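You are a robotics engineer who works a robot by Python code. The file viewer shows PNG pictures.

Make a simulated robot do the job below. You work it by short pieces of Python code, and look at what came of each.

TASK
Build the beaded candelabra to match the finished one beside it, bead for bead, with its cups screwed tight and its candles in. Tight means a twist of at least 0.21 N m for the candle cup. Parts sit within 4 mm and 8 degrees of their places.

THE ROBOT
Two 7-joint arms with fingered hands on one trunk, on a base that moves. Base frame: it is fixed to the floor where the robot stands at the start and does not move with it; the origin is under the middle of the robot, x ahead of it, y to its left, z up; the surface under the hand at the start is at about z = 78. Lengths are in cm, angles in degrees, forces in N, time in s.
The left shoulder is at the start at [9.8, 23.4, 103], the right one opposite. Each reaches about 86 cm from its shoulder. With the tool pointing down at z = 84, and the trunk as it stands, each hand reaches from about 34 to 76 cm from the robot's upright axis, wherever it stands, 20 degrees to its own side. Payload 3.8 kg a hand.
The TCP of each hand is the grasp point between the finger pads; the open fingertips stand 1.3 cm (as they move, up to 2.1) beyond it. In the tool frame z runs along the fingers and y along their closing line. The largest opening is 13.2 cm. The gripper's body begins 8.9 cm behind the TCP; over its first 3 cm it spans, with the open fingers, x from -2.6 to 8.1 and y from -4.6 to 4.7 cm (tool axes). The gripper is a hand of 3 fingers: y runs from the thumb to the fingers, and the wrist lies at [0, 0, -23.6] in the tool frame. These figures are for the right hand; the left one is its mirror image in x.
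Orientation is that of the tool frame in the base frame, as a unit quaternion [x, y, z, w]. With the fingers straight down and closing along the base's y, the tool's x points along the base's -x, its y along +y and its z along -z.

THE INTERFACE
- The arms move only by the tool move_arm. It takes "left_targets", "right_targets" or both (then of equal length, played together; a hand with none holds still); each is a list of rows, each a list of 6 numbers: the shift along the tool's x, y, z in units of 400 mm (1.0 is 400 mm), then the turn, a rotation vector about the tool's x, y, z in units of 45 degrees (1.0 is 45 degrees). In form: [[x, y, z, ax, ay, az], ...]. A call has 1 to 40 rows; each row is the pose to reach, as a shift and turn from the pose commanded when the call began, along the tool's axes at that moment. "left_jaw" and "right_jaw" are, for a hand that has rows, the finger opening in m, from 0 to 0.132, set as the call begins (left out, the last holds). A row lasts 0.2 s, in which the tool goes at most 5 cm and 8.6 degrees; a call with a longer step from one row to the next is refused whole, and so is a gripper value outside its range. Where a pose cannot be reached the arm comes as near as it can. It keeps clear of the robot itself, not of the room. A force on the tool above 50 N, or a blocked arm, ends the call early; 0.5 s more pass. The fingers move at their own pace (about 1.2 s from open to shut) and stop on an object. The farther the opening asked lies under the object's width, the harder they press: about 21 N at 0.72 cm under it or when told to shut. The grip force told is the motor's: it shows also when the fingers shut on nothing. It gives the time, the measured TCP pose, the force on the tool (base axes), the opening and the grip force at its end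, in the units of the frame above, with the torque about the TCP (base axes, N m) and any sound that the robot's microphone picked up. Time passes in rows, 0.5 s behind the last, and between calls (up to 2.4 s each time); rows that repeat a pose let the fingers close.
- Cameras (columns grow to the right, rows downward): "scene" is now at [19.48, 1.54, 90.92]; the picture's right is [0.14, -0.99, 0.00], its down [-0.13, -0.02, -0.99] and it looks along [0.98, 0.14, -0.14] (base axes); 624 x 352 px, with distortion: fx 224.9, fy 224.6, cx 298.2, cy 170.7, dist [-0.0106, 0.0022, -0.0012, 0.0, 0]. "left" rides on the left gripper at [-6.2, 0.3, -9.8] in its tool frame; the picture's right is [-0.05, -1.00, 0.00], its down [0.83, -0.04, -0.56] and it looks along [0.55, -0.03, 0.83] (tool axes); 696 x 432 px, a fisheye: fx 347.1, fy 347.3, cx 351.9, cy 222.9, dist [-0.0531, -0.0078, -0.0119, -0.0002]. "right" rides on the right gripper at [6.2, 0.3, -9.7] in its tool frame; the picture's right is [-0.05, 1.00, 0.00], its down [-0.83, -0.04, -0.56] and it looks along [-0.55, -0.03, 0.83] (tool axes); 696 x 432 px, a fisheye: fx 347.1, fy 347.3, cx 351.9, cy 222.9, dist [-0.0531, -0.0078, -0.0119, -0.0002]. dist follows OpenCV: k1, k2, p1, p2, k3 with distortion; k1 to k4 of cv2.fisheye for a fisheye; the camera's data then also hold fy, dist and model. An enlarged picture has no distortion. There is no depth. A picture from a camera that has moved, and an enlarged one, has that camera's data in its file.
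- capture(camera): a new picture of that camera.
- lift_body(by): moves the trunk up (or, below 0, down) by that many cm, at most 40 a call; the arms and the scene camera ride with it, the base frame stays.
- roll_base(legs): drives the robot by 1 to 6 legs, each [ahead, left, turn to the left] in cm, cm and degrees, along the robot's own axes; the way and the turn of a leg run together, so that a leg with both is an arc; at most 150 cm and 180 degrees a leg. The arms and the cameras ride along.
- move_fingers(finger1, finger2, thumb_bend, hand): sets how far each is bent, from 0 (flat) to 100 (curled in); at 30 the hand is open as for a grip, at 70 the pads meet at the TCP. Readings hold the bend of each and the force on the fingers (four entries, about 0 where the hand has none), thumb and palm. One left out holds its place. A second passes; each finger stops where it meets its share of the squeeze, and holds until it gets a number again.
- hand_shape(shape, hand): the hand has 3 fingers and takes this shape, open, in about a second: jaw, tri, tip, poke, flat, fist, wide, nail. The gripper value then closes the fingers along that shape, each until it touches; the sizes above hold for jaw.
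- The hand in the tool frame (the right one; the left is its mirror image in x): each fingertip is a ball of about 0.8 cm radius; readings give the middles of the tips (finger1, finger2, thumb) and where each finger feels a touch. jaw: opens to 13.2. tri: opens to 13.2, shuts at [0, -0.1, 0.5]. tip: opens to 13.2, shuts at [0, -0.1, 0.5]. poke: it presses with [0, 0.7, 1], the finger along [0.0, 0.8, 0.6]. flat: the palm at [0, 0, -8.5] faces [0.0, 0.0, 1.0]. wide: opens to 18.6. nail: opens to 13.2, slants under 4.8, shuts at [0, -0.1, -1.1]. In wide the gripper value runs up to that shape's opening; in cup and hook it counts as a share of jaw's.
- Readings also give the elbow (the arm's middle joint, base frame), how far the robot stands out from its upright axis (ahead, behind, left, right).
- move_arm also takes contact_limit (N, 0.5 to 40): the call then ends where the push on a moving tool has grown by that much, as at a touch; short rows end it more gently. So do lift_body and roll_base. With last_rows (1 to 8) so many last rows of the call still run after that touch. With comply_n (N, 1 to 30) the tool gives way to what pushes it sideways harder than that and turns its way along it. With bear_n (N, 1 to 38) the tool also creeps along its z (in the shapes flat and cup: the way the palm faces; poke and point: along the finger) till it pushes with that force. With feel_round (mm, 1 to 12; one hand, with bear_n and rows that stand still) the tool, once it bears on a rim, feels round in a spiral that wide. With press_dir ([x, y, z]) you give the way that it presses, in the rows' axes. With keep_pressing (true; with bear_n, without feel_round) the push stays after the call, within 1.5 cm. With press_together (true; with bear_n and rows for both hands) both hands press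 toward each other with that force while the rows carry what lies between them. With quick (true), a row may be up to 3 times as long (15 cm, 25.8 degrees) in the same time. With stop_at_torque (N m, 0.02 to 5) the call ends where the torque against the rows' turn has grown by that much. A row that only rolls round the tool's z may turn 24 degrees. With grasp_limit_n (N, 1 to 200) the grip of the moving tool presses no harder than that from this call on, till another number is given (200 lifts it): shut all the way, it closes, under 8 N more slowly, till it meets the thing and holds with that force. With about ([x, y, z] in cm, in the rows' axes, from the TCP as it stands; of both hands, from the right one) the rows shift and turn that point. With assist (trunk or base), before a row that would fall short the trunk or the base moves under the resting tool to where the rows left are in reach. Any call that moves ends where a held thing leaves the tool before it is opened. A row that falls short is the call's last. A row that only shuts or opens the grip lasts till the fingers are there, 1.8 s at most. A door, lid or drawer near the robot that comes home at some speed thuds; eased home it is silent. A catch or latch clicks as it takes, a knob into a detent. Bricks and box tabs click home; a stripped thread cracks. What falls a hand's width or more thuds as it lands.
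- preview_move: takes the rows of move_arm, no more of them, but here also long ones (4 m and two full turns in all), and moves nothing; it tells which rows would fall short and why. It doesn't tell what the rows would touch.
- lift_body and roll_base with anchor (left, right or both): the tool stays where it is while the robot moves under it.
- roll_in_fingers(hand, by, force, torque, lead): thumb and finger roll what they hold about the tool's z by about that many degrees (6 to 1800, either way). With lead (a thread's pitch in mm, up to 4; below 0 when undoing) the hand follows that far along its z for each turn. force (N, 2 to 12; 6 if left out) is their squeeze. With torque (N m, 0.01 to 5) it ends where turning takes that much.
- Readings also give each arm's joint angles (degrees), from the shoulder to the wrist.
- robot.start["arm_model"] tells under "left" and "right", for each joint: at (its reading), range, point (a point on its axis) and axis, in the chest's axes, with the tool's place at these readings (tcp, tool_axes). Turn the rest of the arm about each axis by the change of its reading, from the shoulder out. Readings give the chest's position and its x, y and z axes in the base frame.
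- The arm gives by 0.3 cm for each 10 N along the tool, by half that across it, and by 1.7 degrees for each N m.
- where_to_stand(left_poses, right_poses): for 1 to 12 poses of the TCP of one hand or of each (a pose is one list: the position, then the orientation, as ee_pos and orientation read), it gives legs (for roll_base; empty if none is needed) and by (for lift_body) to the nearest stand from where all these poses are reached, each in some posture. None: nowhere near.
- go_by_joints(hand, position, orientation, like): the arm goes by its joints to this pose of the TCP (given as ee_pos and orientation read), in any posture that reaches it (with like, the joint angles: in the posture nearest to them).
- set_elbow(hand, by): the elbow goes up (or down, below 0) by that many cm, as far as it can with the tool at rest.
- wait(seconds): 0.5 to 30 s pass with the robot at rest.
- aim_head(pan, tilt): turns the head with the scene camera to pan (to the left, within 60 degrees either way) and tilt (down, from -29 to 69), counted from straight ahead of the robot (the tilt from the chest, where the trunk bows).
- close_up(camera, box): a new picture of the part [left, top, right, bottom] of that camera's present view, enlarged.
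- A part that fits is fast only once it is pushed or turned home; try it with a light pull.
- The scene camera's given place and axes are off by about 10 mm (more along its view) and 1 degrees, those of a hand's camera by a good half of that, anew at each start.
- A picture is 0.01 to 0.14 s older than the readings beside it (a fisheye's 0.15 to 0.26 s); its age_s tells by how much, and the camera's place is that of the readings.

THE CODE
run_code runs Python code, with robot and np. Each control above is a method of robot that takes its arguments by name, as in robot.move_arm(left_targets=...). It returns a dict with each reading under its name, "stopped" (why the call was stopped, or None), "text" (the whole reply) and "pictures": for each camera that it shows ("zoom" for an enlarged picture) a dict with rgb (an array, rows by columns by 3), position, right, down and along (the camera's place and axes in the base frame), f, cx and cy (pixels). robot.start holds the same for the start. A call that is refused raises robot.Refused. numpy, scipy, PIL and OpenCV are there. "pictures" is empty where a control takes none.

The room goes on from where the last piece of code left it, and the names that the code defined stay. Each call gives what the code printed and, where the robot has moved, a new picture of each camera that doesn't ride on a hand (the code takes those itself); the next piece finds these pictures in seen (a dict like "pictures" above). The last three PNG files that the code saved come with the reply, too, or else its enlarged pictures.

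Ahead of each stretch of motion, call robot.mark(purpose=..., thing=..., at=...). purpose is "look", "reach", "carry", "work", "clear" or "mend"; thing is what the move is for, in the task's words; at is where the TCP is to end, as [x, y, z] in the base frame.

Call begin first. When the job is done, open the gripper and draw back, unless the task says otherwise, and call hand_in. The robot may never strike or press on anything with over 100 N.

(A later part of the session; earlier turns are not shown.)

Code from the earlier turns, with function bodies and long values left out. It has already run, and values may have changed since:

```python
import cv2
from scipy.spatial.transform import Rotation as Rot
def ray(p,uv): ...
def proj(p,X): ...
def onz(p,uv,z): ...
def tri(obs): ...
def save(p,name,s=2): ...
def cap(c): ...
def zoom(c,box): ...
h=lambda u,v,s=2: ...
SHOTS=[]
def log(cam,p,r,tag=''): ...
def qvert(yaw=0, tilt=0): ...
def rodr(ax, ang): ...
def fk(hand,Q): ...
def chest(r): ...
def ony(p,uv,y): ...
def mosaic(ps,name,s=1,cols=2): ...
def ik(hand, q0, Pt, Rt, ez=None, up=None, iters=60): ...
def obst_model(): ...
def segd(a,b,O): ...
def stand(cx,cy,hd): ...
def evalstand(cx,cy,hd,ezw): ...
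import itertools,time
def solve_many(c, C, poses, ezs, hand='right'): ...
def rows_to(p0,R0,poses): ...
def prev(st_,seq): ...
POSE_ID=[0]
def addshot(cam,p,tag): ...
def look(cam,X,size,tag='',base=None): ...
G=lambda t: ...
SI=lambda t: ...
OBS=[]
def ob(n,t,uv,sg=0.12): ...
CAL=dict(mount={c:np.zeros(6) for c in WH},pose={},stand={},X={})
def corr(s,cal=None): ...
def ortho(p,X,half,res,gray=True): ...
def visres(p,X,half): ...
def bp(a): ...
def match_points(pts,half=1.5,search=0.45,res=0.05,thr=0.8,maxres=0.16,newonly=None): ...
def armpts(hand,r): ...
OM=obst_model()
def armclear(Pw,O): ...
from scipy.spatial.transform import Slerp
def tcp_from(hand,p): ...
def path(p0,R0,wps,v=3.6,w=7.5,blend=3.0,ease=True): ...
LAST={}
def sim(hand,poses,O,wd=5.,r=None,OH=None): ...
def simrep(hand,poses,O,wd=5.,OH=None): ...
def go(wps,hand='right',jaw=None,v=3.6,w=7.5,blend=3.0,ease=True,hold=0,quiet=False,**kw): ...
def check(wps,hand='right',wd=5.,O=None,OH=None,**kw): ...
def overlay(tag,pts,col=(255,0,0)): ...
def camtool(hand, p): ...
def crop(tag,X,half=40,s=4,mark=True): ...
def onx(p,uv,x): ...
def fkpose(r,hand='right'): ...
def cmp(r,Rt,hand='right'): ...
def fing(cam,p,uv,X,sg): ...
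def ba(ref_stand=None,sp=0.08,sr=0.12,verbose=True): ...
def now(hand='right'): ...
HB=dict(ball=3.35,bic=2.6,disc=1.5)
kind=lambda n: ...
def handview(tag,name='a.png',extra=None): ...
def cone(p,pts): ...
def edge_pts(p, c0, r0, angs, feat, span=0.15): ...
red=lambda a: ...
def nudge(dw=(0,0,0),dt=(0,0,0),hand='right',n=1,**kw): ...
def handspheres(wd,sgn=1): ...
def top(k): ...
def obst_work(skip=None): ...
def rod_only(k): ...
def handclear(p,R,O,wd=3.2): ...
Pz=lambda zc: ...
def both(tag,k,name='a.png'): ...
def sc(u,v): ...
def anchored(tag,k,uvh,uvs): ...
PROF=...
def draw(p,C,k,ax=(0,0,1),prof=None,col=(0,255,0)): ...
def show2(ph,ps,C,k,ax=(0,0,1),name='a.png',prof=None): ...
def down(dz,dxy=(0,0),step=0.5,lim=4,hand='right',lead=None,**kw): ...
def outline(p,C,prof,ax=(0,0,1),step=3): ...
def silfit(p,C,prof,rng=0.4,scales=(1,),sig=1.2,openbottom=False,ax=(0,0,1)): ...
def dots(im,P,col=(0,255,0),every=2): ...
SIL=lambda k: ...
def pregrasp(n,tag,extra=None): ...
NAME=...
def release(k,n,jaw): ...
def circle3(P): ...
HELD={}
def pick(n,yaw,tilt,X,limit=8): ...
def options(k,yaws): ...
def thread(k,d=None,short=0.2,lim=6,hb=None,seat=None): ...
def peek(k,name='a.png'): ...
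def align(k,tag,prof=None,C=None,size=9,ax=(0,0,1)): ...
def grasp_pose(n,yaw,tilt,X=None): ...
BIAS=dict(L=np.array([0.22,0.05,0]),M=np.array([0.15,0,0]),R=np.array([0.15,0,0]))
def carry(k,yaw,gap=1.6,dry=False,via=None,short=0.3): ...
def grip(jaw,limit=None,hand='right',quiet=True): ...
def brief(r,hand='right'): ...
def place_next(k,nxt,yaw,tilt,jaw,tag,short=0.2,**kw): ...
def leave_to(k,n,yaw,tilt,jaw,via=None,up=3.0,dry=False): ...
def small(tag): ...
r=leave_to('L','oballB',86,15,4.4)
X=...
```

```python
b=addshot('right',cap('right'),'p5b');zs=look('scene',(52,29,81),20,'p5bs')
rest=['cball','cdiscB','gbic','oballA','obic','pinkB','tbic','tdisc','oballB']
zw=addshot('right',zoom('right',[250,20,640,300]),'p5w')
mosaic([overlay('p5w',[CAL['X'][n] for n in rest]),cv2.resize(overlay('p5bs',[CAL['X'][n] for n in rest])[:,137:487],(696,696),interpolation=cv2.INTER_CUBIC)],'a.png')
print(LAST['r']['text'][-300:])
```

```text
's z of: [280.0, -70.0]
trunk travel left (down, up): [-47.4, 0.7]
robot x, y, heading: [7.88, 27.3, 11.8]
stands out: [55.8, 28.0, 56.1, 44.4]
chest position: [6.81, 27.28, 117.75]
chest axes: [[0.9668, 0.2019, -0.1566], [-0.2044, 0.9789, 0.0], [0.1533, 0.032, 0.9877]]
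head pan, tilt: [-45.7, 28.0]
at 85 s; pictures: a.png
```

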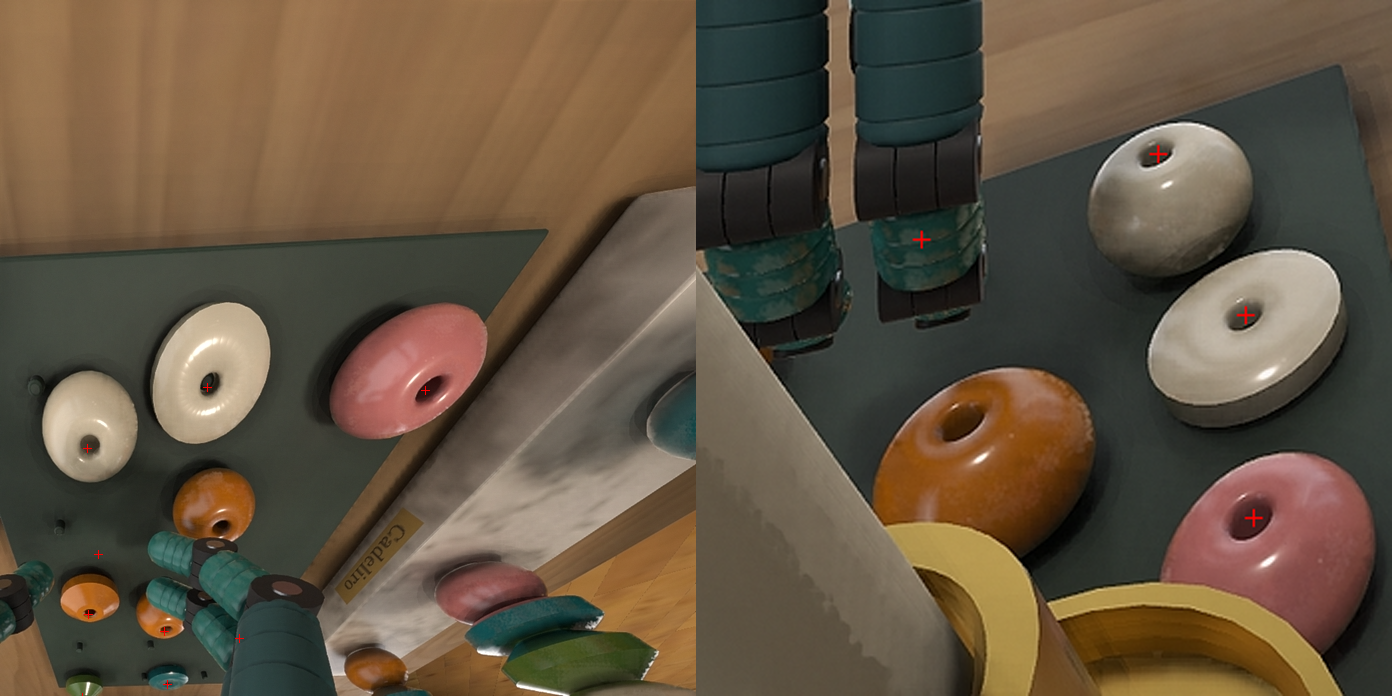

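```python
Xn,e=tri([(corr(SHOTS[SI('p5w')]),(221,527)),(corr(SHOTS[SI('p5bs')]),sc(962,420))]);print(Xn,e)
OBS[:]=[o for o in OBS if o[0]!='oballB'];CAL['X']['oballB']=Xn
P,R=grasp_pose('oballB',86,15);p0,_=now()
w=[(p0+[-0.8,0,1.5],R),(P+[0.8,0,4.6],R),(P+[0,0,3],R)]
o=check(w,wd=4.4)
robot.mark(purpose='reach',thing='orange ball bead (found 5.6 cm from its earlier place)',at=[float(x) for x in P])
r=go(w,v=1.8,blend=2)
X=pregrasp('oballB','p5c')
```

```text
[51.58 30.09 82.35] [array([-0.,  0.]), array([0., 0.])]
sim rows 5 err 0.00 arm 10.9 hand 7.0 q [ 76.  49. -76. 107.  77. -66. -91.] elbow [ 46.   -5.1 112.6]
preview: every row is in reach
t 86.5 stop None pos [51.65, 30.08, 84.32] F [0.4, -0.4, -0.7] w 4.35 q [76, 49, -75, 106, 77, -66, -91] armclear 11.1 
oballB seen [51.16 30.05 80.79] diff [-0.42 -0.03 -0.09] scale 1.00 q 0.85
at 87 s; pictures: scene, a.png
```

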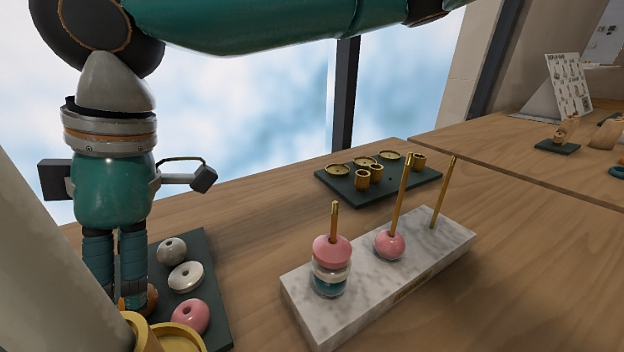

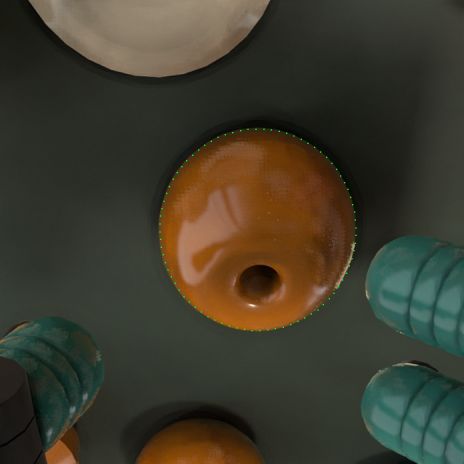

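```python
X2=pregrasp('oballB','p5d')
if np.linalg.norm(X2-X)<0.06:
    r=pick('oballB',86,15,X2)
    r=carry('L',116,1.8)
    if r: d=align('L','h5')
```

```text
oballB seen [51.16 30.05 80.79] diff [-0.42 -0.03 -0.09] scale 1.00 q 0.85
at [-0.03  0.1  -0.06] None [0.0, 0.0, 0.0, 0.1, 0.0, 0.0]
grip w 3.02 ff [2.4, 1.7, 0.0, 0.0, 4.0, 0.0] touch [[0.97, 1.76, 0.49], [-0.93, 1.64, 0.46], [0.23, -1.77, 0.37]] off [0.04 0.04 0.56]
sim rows 16 err 0.00 arm 10.5 hand 4.0 q [  67.   89.  -68.  138.   95.  -64. -132.] elbow [ 34.2 -21.7 121.4]
preview: every row is in reach
offset [ 0.08 -0.07  3.66] expected [0.15 0.09 3.61] res [[1.2, -0.5], [-0.8, -0.3]]  [anchor q 0.79 d [ 2. 11.] bead q 0.72 s 1.02] [anchor q 0.82 d [-4.  0.] bead q 0.67 s 1.01]
at 92 s; pictures: scene, a.png
```

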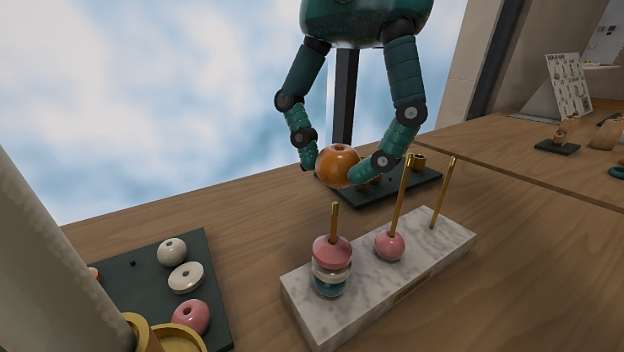

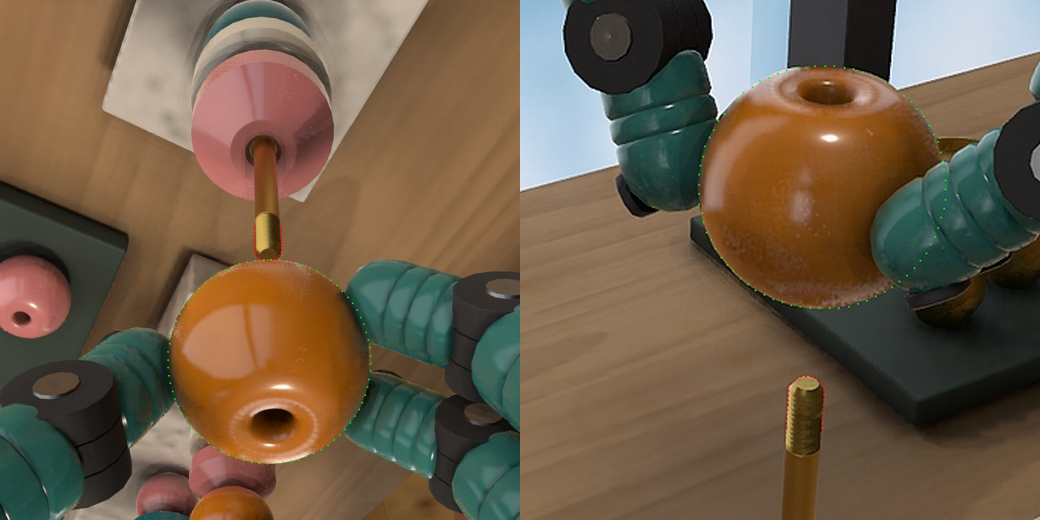

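```python
r=thread('L');peek('L')
c,C=chest(LAST['r'])
def standrel(dx,dy,dh):
    Z=Rot.from_euler('z',dh,degrees=True).as_matrix();b0=np.array([7.88,27.3,0]);return b0+[dx,dy,0]+Z@(c-b0),Z@C
for sd in[(0,0,0),(0,4,0),(0,0,8),(1.5,3,0),(0,3,6),(0,6,6)]:
    c2,C2=standrel(*sd);ps=[(52.57,51.23,81.0,yw,t) for t,yw in((4,55),(7,55),(7,75),(10,55),(10,75))]
    Q,err,mar,cl,E=solve_many(c2,C2,ps,[110.,114.,118.])
    T=CAL['X']['tipM'];Q2,err2,mar2,_,_=solve_many(c2,C2,[(T[0],T[1],z,112,7) for z in(100,87)],[118.,124.])
    print(sd,'j4',Q[:,1,3].round(),'cl',cl.round(1).tolist(),'M margin',np.where(err2<.1,mar2,-1).max(1).round())
```

```text
t 95.3 stop None pos [40.48, 11.37, 90.91] F [-1.2, 0.1, 0.3] w 3.01 q [65, 88, -66, 138, 94, -66, -131] armclear 17.7 {'right_touch': [[0.99, 1.74, 0.5], [-0.9, 1.71, 0.53], [0.1, -1.7, 0.28]]}
   went [-0.05  0.01 -4.99] ff [4.4, 4.0, 0.0, 0.0, 7.0, 0.1]
   left to go 0.01
(0, 0, 0) j4 [47. 53. 52. 59. 57.] cl [[0.8, 2.0, 3.3], [2.4, 3.3, 4.1], [2.6, 3.5, 4.5], [3.4, 4.1, 4.6], [3.8, 4.5, 5.3]] M margin [6. 6.]
(0, 4, 0) j4 [62. 66. 65. 71. 69.] cl [[2.2, 3.3, 4.6], [3.3, 4.2, 5.3], [3.5, 4.4, 5.4], [4.3, 5.0, 5.9], [4.6, 5.3, 6.2]] M margin [10.  9.]
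(0, 0, 8) j4 [61. 66. 65. 70. 69.] cl [[3.9, 4.8, 5.7], [5.0, 5.7, 6.5], [5.3, 6.0, 6.7], [5.9, 6.5, 6.8], [6.3, 6.9, 7.5]] M margin [3. 3.]
(1.5, 3, 0) j4 [63. 67. 66. 71. 70.] cl [[3.1, 4.1, 5.2], [4.2, 5.0, 5.9], [4.4, 5.2, 6.1], [5.1, 5.8, 6.5], [5.4, 6.1, 6.8]] M margin [6. 6.]
(0, 3, 6) j4 [67. 72. 71. 76. 74.] cl [[3.7, 4.6, 5.6], [4.6, 5.4, 6.2], [4.8, 5.6, 6.4], [5.4, 6.1, 6.8], [5.8, 6.4, 7.1]] M margin [6. 7.]
(0, 6, 6) j4 [75. 79. 78. 83. 82.] cl [[3.4, 4.4, 5.5], [4.2, 5.0, 6.0], [4.4, 5.2, 6.1], [4.9, 5.6, 6.4], [5.2, 5.9, 6.7]] M margin [7. 9.]
at 95 s; pictures: scene, a.png
```

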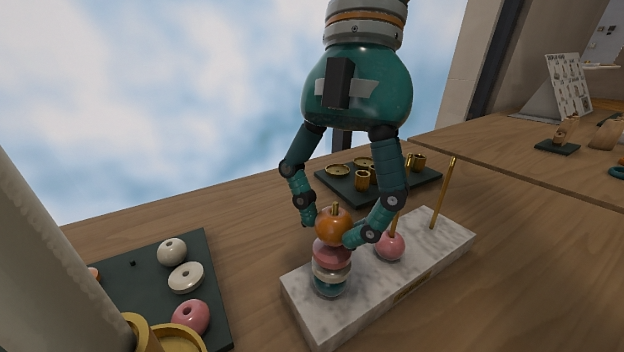

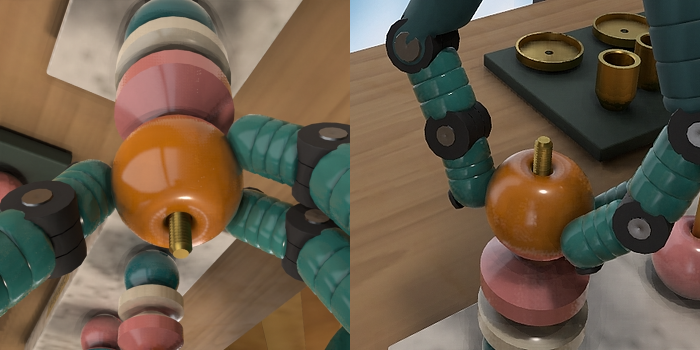

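```python
print('peg',onz(corr(SHOTS[SI('r4a')]),(397,168),79.7))
release('L','oballB',4.9)
P,R=grasp_pose('tdisc',72,7);p0,R0_=now()
o=check([(np.r_[p0[:2],97],R0_,3.2),((52,24,95),qvert(90,10)),(P+[0,0,8],R),(P,R,2.2)],wd=4.9)
r=leave_to('L','tdisc',72,7,4.9)
if r: X=pregrasp('tdisc','p6',small('p6'));print(r['right_elbow'])
```

```text
peg [[55.19 51.38 79.7 ]]
sim rows 21 err 0.00 arm 2.8 hand 6.4 q [ 88.   4. -79.  52.  79. -72. -84.] elbow [ 42.9  20.6 110.8]
preview: every row is in reach
sim rows 19 err 0.00 arm 3.9 hand 1.3 q [ 90.   6. -77.  56.  80. -75. -82.] elbow [ 43.6  20.1 112.3]
preview: every row is in reach
t 100.7 stop None pos [52.59, 51.35, 84.03] F [-0.2, 0.3, -0.5] w 4.81 q [90, 5, -77, 56, 80, -75, -82] armclear 3.8 
tdisc seen [52.65 51.15 79.97] diff [ 0.08 -0.07 -0.  ] scale 1.01 q 0.82
[43.61, 20.14, 111.98]
at 101 s; pictures: scene, a.png
```

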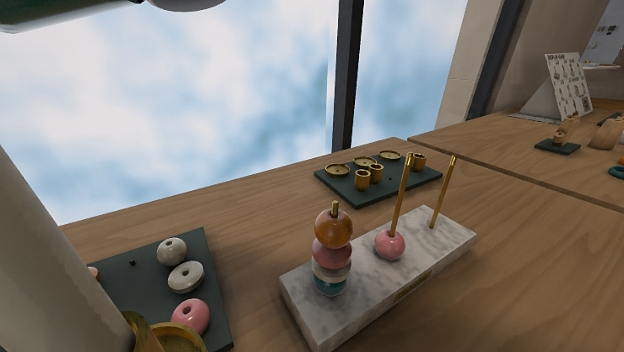

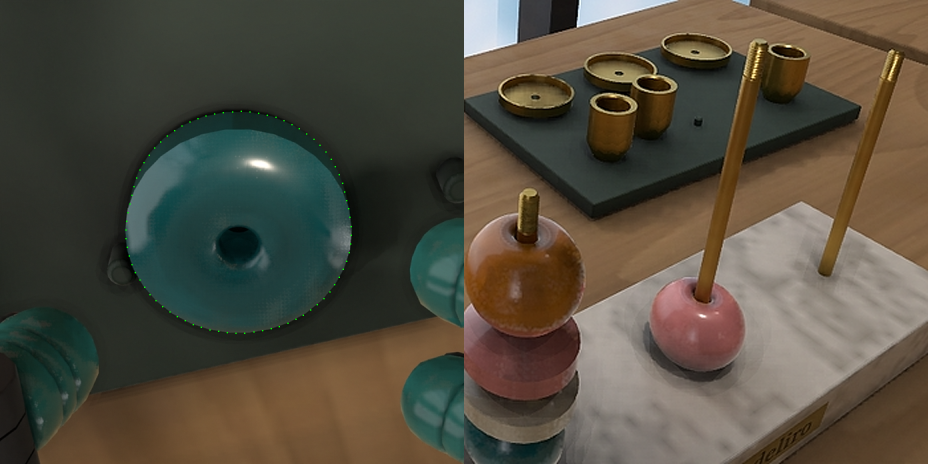

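```python
r=pick('tdisc',72,7,X);print(r['right_fingertips'])
z=zoom('right',[255,115,455,275]);save(z,'a.png',0.7)
options('M',(100,112,124))
```

```text
at [0.06 0.04 0.02] None [0.1, 0.1, 0.1, 0.0, 0.0, 0.1]
grip w 3.51 ff [1.0, 1.0, 0.0, 0.1, 1.7, 0.0] touch [[0.86, 1.93, 0.57], [-0.73, 1.8, 0.69], [-0.01, -2.12, 0.64]] off [0.14 0.05 1.08]
[[1.16, 2.61, 0.55], [-1.2, 2.41, 0.44], [-0.01, -2.83, 0.42]]
100 neigh [1.7, 2.5, 3.4, 5.2] own [-0.8, 0.2, 1.1, 1.3]
112 neigh [2.8, 3.5, 4.2, 5.6] own [-0.8, 0.2, 1.1, 1.3]
124 neigh [4.2, 4.3, 4.3, 4.6] own [-0.8, 0.2, 1.1, 1.3]
at 103 s; pictures: scene, a.png
```

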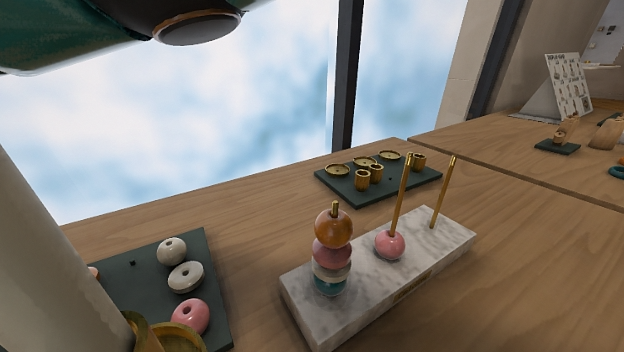

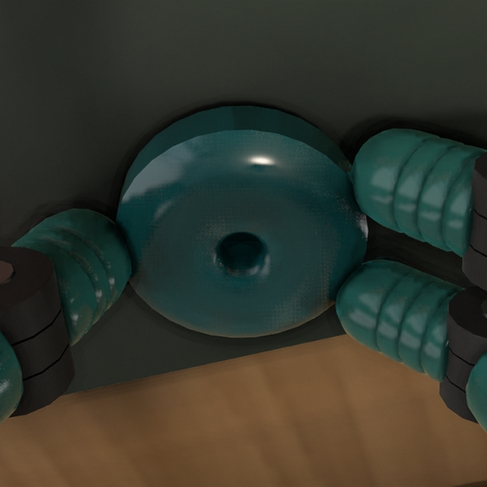

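```python
r=carry('M',110,2.4,short=1.7)
if r: brief(r);d=align('M','h6')
```

```text
sim rows 25 err 0.00 arm 3.0 hand 3.9 q [  58.  102.  -70.  141.   86.  -60. -134.] elbow [ 28.  -24.6 124.6]
preview: every row is in reach
t 107.8 stop None pos [39.64, 1.76, 100.01] F [0.7, 0.1, -1.5] w 3.24 q [70, 113, -59, 142, 111, -72, -142] armclear 24.2 {'right_touch': [[0.94, 2.1, 0.64], [-0.81, 1.69, 0.94], [0.14, -1.94, 0.57]]}
offset [ 0.1  -0.01  2.78] expected [ 0.16 -0.15  3.09] res [[2.8, -0.6], [-2.0, -0.4]]  (no tip) [anchor q 0.70 d [-3. -1.] bead q 0.54 s 0.95] [anchor q 0.63 d [-4.  0.] bead q 0.40 s 0.97]
at 108 s; pictures: scene, a.png
```

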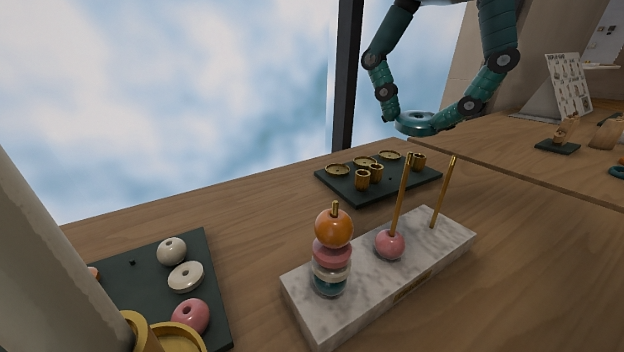

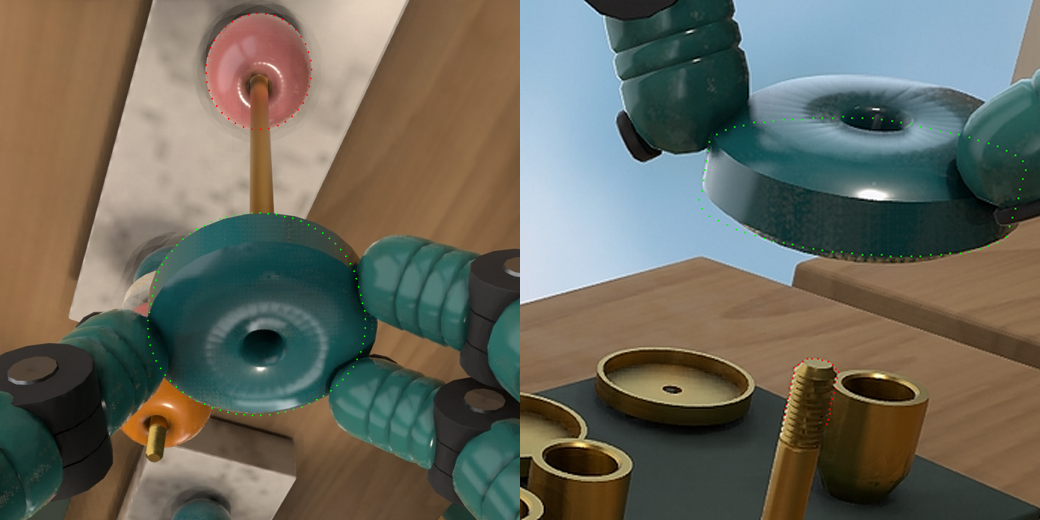

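```python
def fit_tilt(ph,ps,C,prof,rng=(-6,22),rng2=(-9,9),yaw=110):
    f=np.array([np.cos(np.radians(yaw)),np.sin(np.radians(yaw)),0]);l=np.array([-f[1],f[0],0]);best=(-1,)
    def ev(a,b):
        ax=np.array([0,0,1.])+np.tan(np.radians(a))*f+np.tan(np.radians(b))*l;ax/=np.linalg.norm(ax)
        o=[silfit(p,C,prof,0.45,(0.99,1.0,1.01),ax=ax) for p in(ph,ps)];return o[0][2]+o[1][2],a,b,ax,o
    for a in np.arange(rng[0],rng[1]+1,4):
        for b in np.arange(rng2[0],rng2[1]+1,4.5):
            e=ev(a,b)
            if e[0]>best[0]: best=e
    for st_ in(2,1):
        a0,b0=best[1:3]
        for a,b in itertools.product((-st_,0,st_),repeat=2):
            e=ev(a0+a,b0+b)
            if e[0]>best[0]: best=e
    q_,a,b,ax,o=best;B,e=tri([(ph,o[0][0]),(ps,o[1][0])]);print('tilt fwd',a,'left',b,'q',o[0][2].round(2),o[1][2].round(2),'res',np.round(e,1).tolist())
    mosaic([cv2.resize(dots(ph['rgb'].copy(),o[0][3]),(520,520),interpolation=cv2.INTER_AREA),cv2.resize(dots(ps['rgb'].copy(),o[1][3])[:,137:487],(520,520),interpolation=cv2.INTER_CUBIC)],'a.png');return B,ax
ph,ps=HELD['views'];T=CAL['X']['tipM']
B,ax=fit_tilt(ph,ps,T+[0.1,0,3.0],PROF['disc']);print(B-T,ax,LAST['r']['right_fingertips'],LAST['r']['right_finger forces'])
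```

```text
tilt fwd 8 left 2.5 q 0.63 0.53 res [[0.0, -0.0], [-0.0, -0.0]]
[ 0.1  -0.18  3.06] [-0.09  0.12  0.99] [[1.22, 2.6, 0.61], [-1.22, 2.04, 0.35], [0.04, -2.56, 0.38]] [5.4, 1.4, 0.0, 0.1, 6.0, 0.0]
at 108 s; pictures: a.png
```

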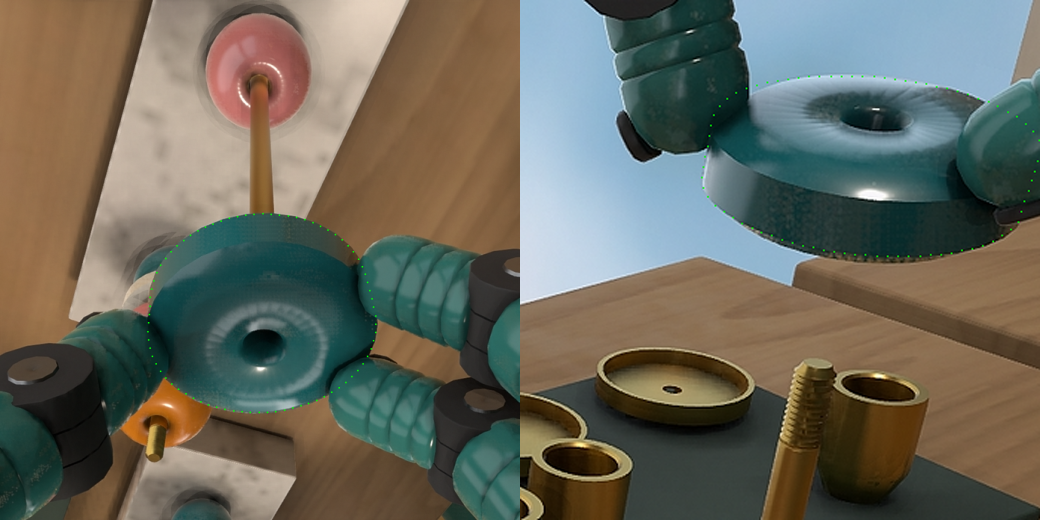

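```python
def level(k,B,ax,zc):
    T=CAL['X']['tip'+k];p0,R0_=now();v=np.cross(ax,[0,0,1.]);dR=Rot.from_rotvec(v/max(np.linalg.norm(v),1e-9)*np.arcsin(np.linalg.norm(v)))
    HELD['off']=R0_.inv().apply(B-p0);R=dR*R0_;P=T+[0,0,zc]-R.apply(HELD['off']);return go([(P,R)],v=1,w=4,blend=2)
r=level('M',B,ax,1.6)
d=align('M','h6b');ph,ps=HELD['views'];B,ax=fit_tilt(ph,ps,T+d,PROF['disc'],(-4,4),(-4.5,4.5));print(B-T)
p0,R0_=now();print('own',[round(float(handclear(p0-[0,0,dz],R0_,rod_only('M'))),1) for dz in(10,11,11.5,12)],'seat travel',B[2]-0.72-top('M'))
```

```text
t 109.1 stop None pos [39.76, 1.76, 98.41] F [-0.1, 0.0, -1.0] w 3.24 q [67, 113, -63, 136, 117, -68, -152] armclear 24.2 {'right_touch': [[0.86, 2.12, 0.65], [-0.82, 1.7, 0.9], [0.1, -1.86, 0.61]]}
offset [ 0.09 -0.05  1.52] expected [ 0.03 -0.04  1.5 ] res [[-0.9, 0.2], [0.6, 0.1]]  (no tip) [anchor q 0.44 d [2. 2.] bead q 0.65 s 1.00] [anchor q 0.65 d [-5.  1.] bead q 0.56 s 1.03]
tilt fwd 2 left 0.0 q 0.65 0.57 res [[-1.7, 0.4], [1.3, 0.3]]
[ 0.08 -0.04  1.51]
own [1.4, 0.7, 0.3, 0.1] seat travel 12.066964519772242
at 109 s; pictures: scene, a.png
```

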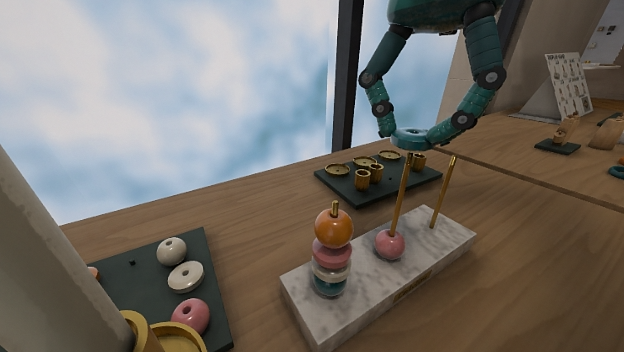

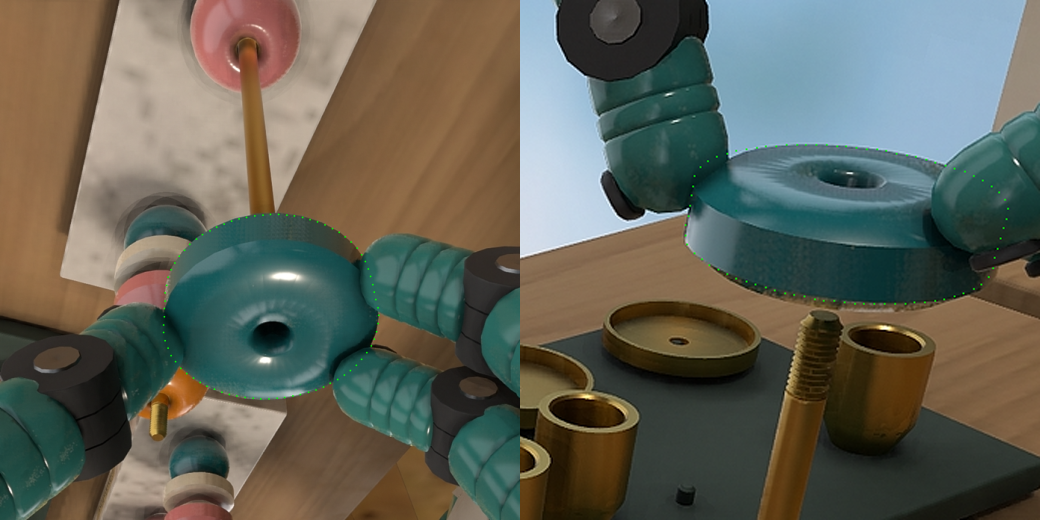

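```python
r=thread('M',B-T,short=1.0);peek('M')
```

```text
t 114.4 stop None pos [39.83, 1.88, 87.37] F [-1.1, -0.1, -0.2] w 3.24 q [55, 103, -71, 134, 98, -55, -148] armclear 24.4 {'right_touch': [[0.89, 2.16, 0.59], [-0.82, 1.68, 0.83], [0.12, -1.91, 0.64]]}
   went [  0.12   0.07 -10.83] ff [4.9, 1.6, 0.1, 0.1, 5.9, 0.1]
   left to go -0.02
at 114 s; pictures: scene, a.png
```

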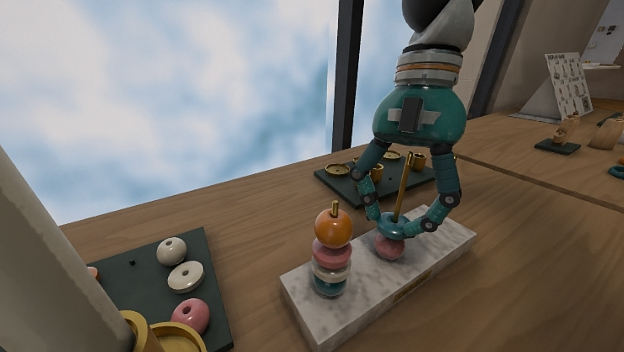

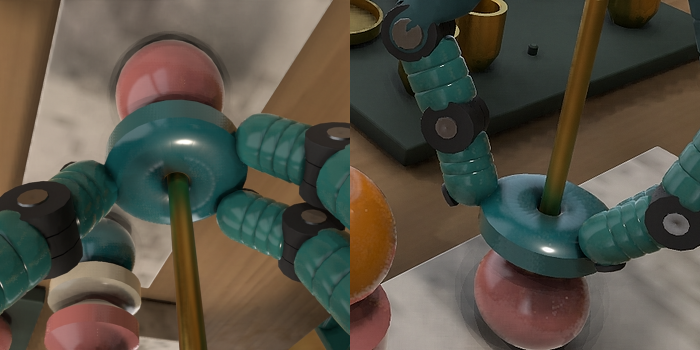

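```python
release('M','tdisc',4.8)
p0,R0_=now()
for t,yw in((14,50),(16,50),(16,65),(18,50),(18,65),(20,55)):
    P,R=grasp_pose('gbic',yw,t);print(t,yw,end=' ')
    simrep('right',path(p0,R0_,[(np.r_[p0[:2],99.6],R0_),((53,22,96.5),qvert(80,t)),(P+[0,0,8],R),(P,R,2.2)]),OM)
```

```text
14 50 sim rows 25 err 0.00 arm 1.7 hand 10.6 q [ 88.   1. -75.  36.  76. -65. -76.] elbow [ 42.3  21.6 110.5]
16 50 sim rows 25 err 0.00 arm 3.1 hand 10.6 q [ 87.   4. -75.  41.  74. -64. -72.] elbow [ 43.1  20.2 110.3]
16 65 sim rows 25 err 0.00 arm 3.1 hand 10.6 q [ 87.   4. -74.  38.  79. -63. -92.] elbow [ 43.1  20.1 110.3]
18 50 sim rows 25 err 0.00 arm 4.2 hand 10.5 q [ 86.   6. -75.  46.  72. -62. -69.] elbow [ 43.7  19.  110.1]
18 65 sim rows 25 err 0.00 arm 4.4 hand 10.6 q [ 86.   7. -74.  43.  78. -61. -90.] elbow [ 43.7  18.8 110. ]
20 55 sim rows 25 err 0.00 arm 5.4 hand 10.5 q [ 85.   9. -75.  50.  72. -60. -73.] elbow [ 44.2  17.7 109.8]
at 116 s; pictures: scene
```

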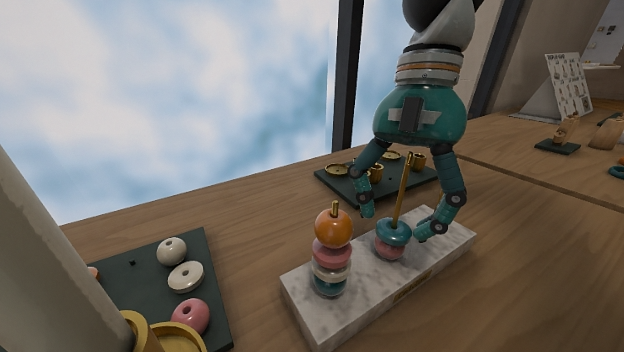

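```python
r=leave_to('M','gbic',60,17,4.8)
if r: X=pregrasp('gbic','p7',small('p7'))
```

```text
sim rows 24 err 0.00 arm 5.1 hand 1.2 q [ 88.   8. -74.  47.  77. -65. -82.] elbow [ 44.3  18.6 111.7]
preview: every row is in reach
t 120.8 stop None pos [61.91, 50.82, 84.57] F [-1.2, 0.6, 0.1] w 4.75 q [88, 8, -72, 46, 77, -65, -82] armclear 5.1 
gbic seen [61.71 50.57 80.59] diff [-0.03 -0.14  0.07] scale 1.01 q 0.80
at 121 s; pictures: scene, a.png
```

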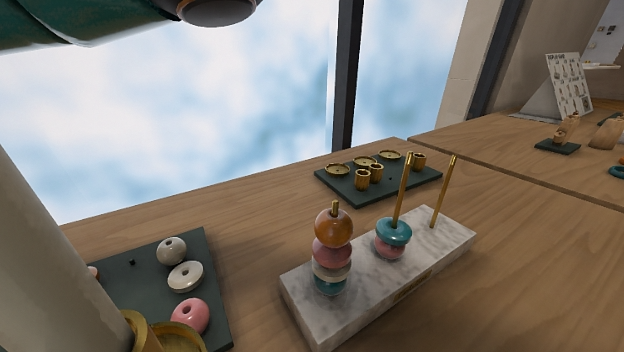

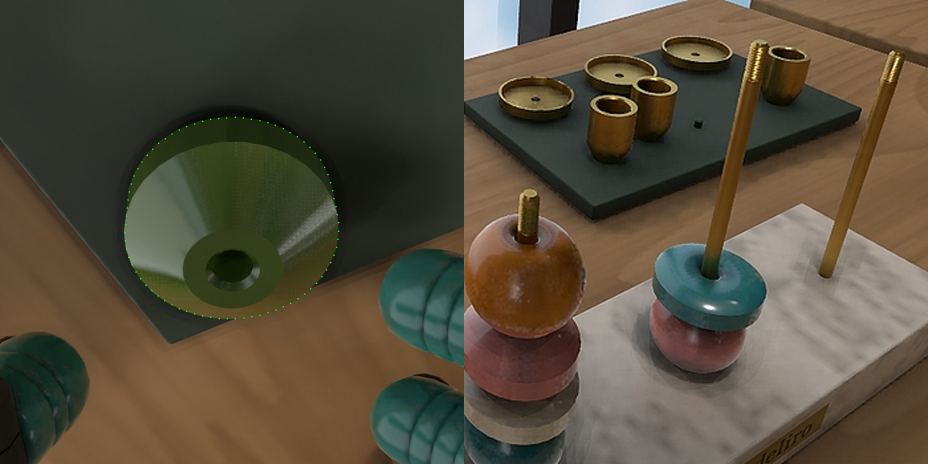

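```python
r=pick('gbic',60,17,X)
options('M',(110,))
r=carry('M',112,1.8)
if r: d=align('M','h7');ph,ps=HELD['views'];B,ax=fit_tilt(ph,ps,T+d,PROF['bic'],(-4,8),(-4.5,4.5));print(B-T)
```

```text
at [-0.07 -0.03 -0.  ] None [0.0, 0.0, 0.0, 0.0, 0.1, 0.0]
grip w 3.32 ff [2.7, 4.4, 0.0, 0.0, 7.0, 0.1] touch [[0.86, 1.79, 0.47], [-1.06, 1.88, 0.5], [-0.15, -1.79, 0.36]] off [-0.03 -0.01  0.81]
110 neigh [2.6, 3.4, 4.1, 5.2] own [1.2, 1.2, 1.2, 1.2]
sim rows 25 err 0.00 arm 4.5 hand 3.2 q [  54.  107.  -70.  135.  102.  -52. -154.] elbow [ 26.1 -25.  125.9]
preview: every row is in reach
offset [0.   0.2  3.05] expected [ 0.26 -0.    2.86] res [[1.5, -0.3], [-1.1, -0.2]]  [anchor q 0.74 d [ -2. -14.] bead q 0.67 s 1.01] [anchor q 0.64 d [-4.  1.] bead q 0.65 s 1.00]
tilt fwd -1 left 0.0 q 0.68 0.64 res [[2.5, -0.4], [-1.9, -0.4]]
[0.01 0.19 3.04]
at 128 s; pictures: scene, a.png
```

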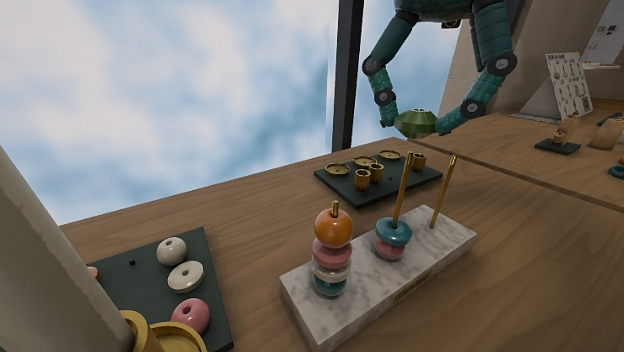

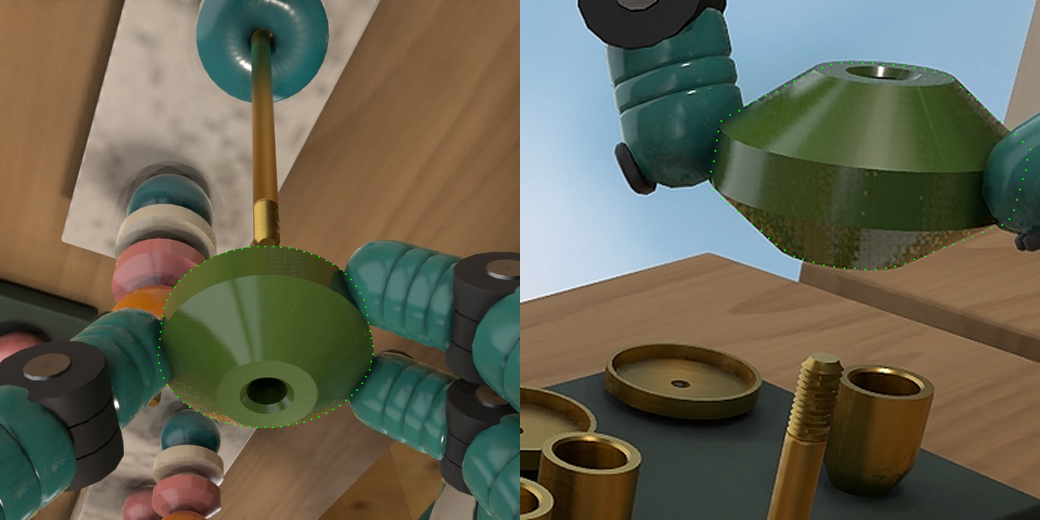

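```python
HELD['d']=np.array([0.03,0.13,3.0])
X=place_next('M','cball',28,15,4.4,'p8')
```

```text
t 133.5 stop None pos [39.65, 1.78, 88.15] F [-0.9, 0.1, -0.3] w 3.25 q [51, 106, -66, 135, 101, -52, -154] armclear 24.5 {'right_touch': [[0.96, 1.85, 0.55], [-1.01, 1.87, 0.46], [-0.1, -1.78, 0.43]]}
   went [ -0.19   0.37 -10.08] ff [3.2, 4.0, 0.1, 0.0, 6.8, 0.1]
   left to go 0.03
sim rows 20 err 0.00 arm 11.7 hand 1.7 q [ 72.  50. -70. 107.  62. -76. -33.] elbow [ 45.3  -6.1 110.9]
preview: every row is in reach
t 139.1 stop None pos [57.09, 25.74, 84.38] F [-0.1, 0.1, 0.8] w 4.32 q [72, 50, -70, 106, 63, -75, -33] armclear 11.8 
cball seen [57.1  25.79 80.92] diff [-0.09  0.01  0.03] scale 1.00 q 0.79
at 139 s; pictures: scene, a.png
```

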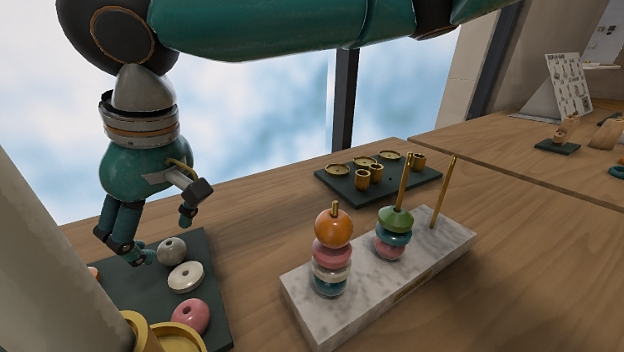

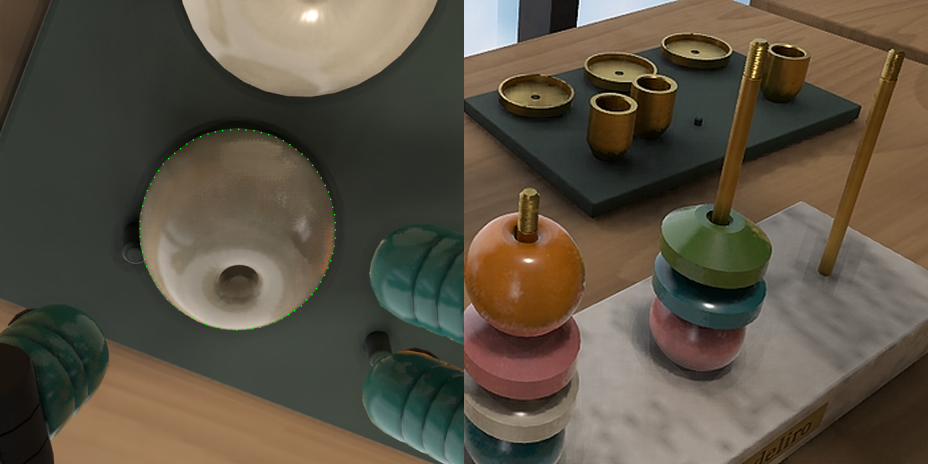

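```python
r=pick('cball',28,15,X)
r=carry('M',110,2.1)
if r: d=align('M','h8')
```

```text
at [ 0.12 -0.03 -0.  ] None [0.0, 0.0, 0.0, 0.0, 0.1, 0.0]
grip w 3.01 ff [3.0, 2.3, 0.0, 0.1, 5.3, 0.1] touch [[0.92, 1.8, 0.48], [-0.94, 1.67, 0.47], [0.08, -1.67, 0.39]] off [0.14 0.16 0.57]
sim rows 21 err 0.00 arm 11.8 hand 5.2 q [  54.  109.  -64.  138.  103.  -55. -149.] elbow [ 25.3 -24.9 127.1]
preview: every row is in reach
offset [-0.02  0.21  4.07] expected [0.08 0.04 3.99] res [[2.7, -0.6], [-2.0, -0.4]]  [anchor q 0.87 d [ 4. -5.] bead q 0.66 s 1.00] [anchor q 0.65 d [-4.  1.] bead q 0.55 s 1.01]
at 146 s; pictures: scene, a.png
```

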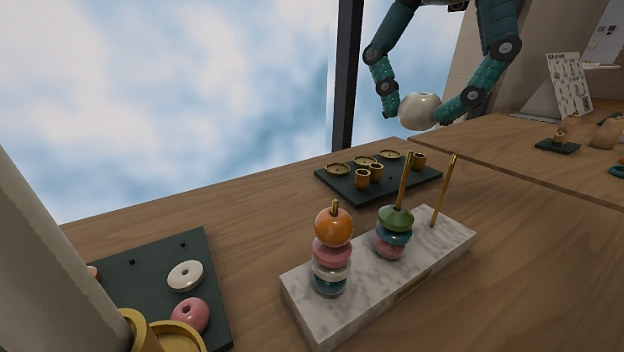

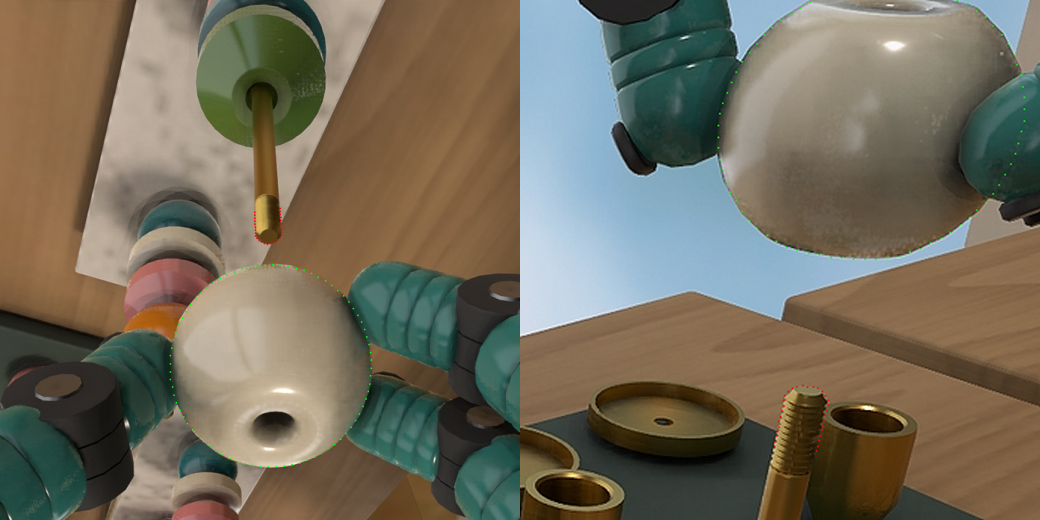

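```python
HELD['d']=np.array([0.0,0.08,4.05])
X=place_next('M','oballA',112,25,4.4,'p9')
```

```text
t 150.0 stop None pos [39.83, 1.95, 90.82] F [-0.1, -0.2, -0.4] w 2.94 q [53, 108, -62, 138, 102, -56, -148] armclear 24.4 {'right_touch': [[0.92, 1.92, 0.39], [-0.95, 1.78, 0.42], [0.12, -1.62, 0.41]]}
   went [ 0.08  0.02 -7.59] ff [4.7, 3.9, 0.0, 0.0, 7.1, 0.0]
   left to go -0.11
sim rows 19 err 0.00 arm 14.1 hand 1.8 q [  74.   36.  -66.   85.   89.  -67. -133.] elbow [ 46.5   1.1 108.6]
preview: every row is in reach
t 155.5 stop None pos [54.16, 38.21, 84.57] F [-0.4, 0.0, 0.2] w 4.27 q [74, 36, -67, 84, 90, -67, -133] armclear 14.0 
oballA seen [53.95 38.19 80.9 ] diff [0.13 0.11 0.02] scale 1.01 q 0.85
at 155 s; pictures: scene, a.png
```

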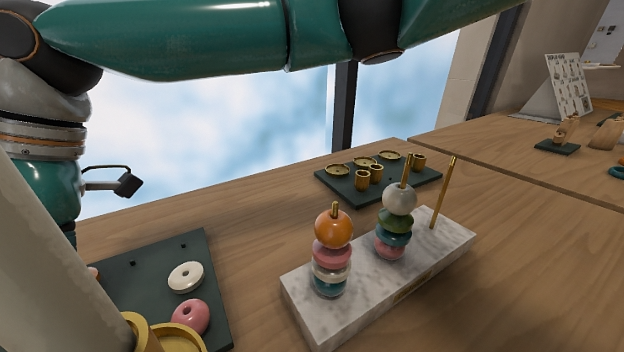

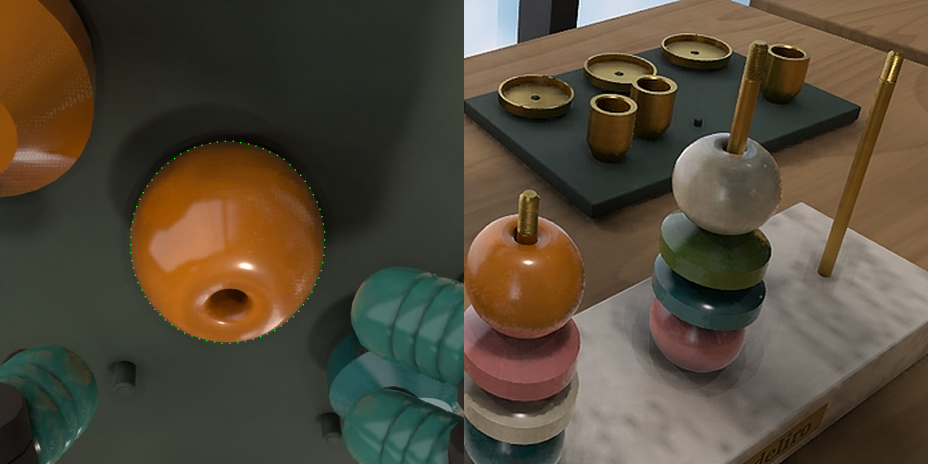

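```python
r=pick('oballA',112,25,X)
options('R',(88,))
r=carry('R',88,1.5,via=(51,-1,95.5))
if r: d=align('R','h9')
```

```text
at [-0.04 -0.09  0.03] None [0.1, 0.0, 0.1, 0.0, 0.1, 0.1]
grip w 2.86 ff [2.9, 1.5, 0.1, 0.0, 4.6, 0.1] touch [[1.06, 1.83, 0.55], [-0.79, 1.55, 0.39], [0.06, -1.67, 0.45]] off [ 0.08 -0.12  0.67]
88 neigh [6.3, 6.1, 6.1, 6.1] own [1.1, 1.1, 1.1, 1.1]
sim rows 25 err 0.00 arm 13.8 hand 4.9 q [ 112.  121. -147.  122.  114.  -39. -172.] elbow [ 18.1 -26.6 125.4]
preview: every row is in reach
offset [ 0.29 -0.24  3.29] expected [ 0.49 -0.06  3.28] res [[-1.6, 0.9], [1.3, 0.7]]  [anchor q 0.89 d [8. 0.] bead q 0.74 s 1.02] [anchor q 0.71 d [-5.  1.] bead q 0.64 s 0.98]
at 162 s; pictures: scene, a.png
```

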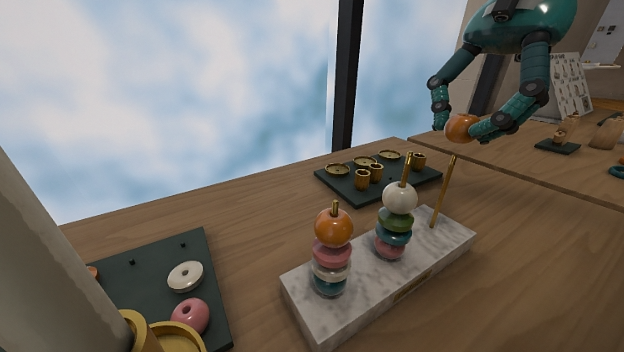

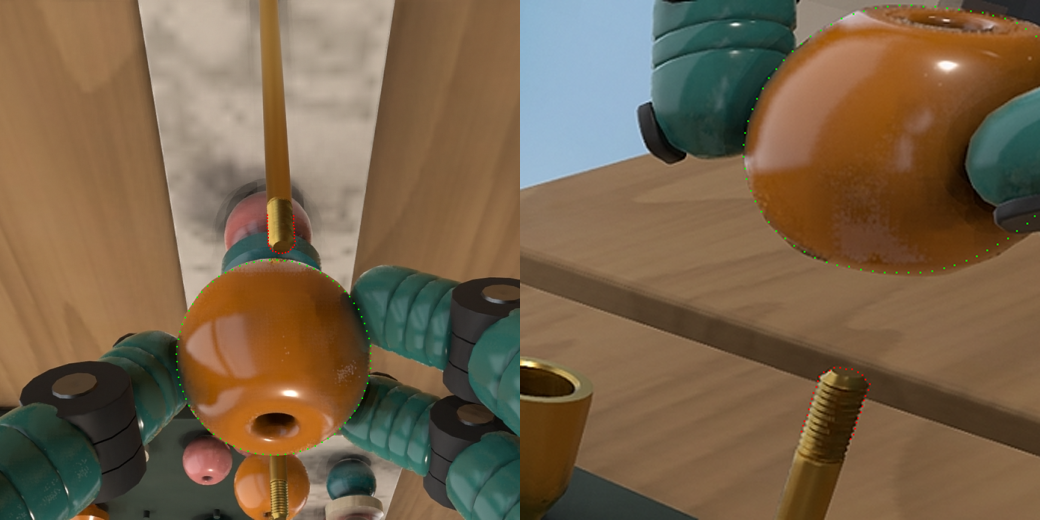

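```python
brief(LAST['r']);p0,R0_=now()
for dy in(0,-8,-15):
    Z=Rot.from_euler('z',dy,degrees=True);R=Z*R0_;Bc=p0+R0_.apply(HELD['off'])
    o=check([(Bc-[0,0,1]-R.apply(HELD['off']),R),(Bc-[0,0,13.5]-R.apply(HELD['off']),R)],v=1,blend=0.1)
```

```text
t 162.4 stop None pos [39.25, -7.88, 97.27] F [-0.3, -0.2, 0.1] w 2.81 q [74, 132, -90, 128, 131, -55, -172] armclear 24.2 {'right_touch': [[1.02, 1.82, 0.5], [-0.91, 1.61, 0.45], [0.11, -1.68, 0.53]]}
sim rows 14 err 0.10 arm 24.1 hand 29.6 q [ 112.  120. -147.  121.  114.  -39. -172.] elbow [ 18.7 -26.6 125.5]
preview: every row is in reach
sim rows 14 err 0.00 arm 24.2 hand 29.2 q [  65.  117. -106.  125.  125.  -27. -172.] elbow [ 20.6 -25.7 128.5]
preview: every row is in reach
sim rows 15 err 0.00 arm 24.2 hand 28.8 q [  63.  118. -106.  127.  122.  -23. -164.] elbow [ 20.1 -25.6 128.9]
preview: every row is in reach
at 162 s; pictures: scene
```

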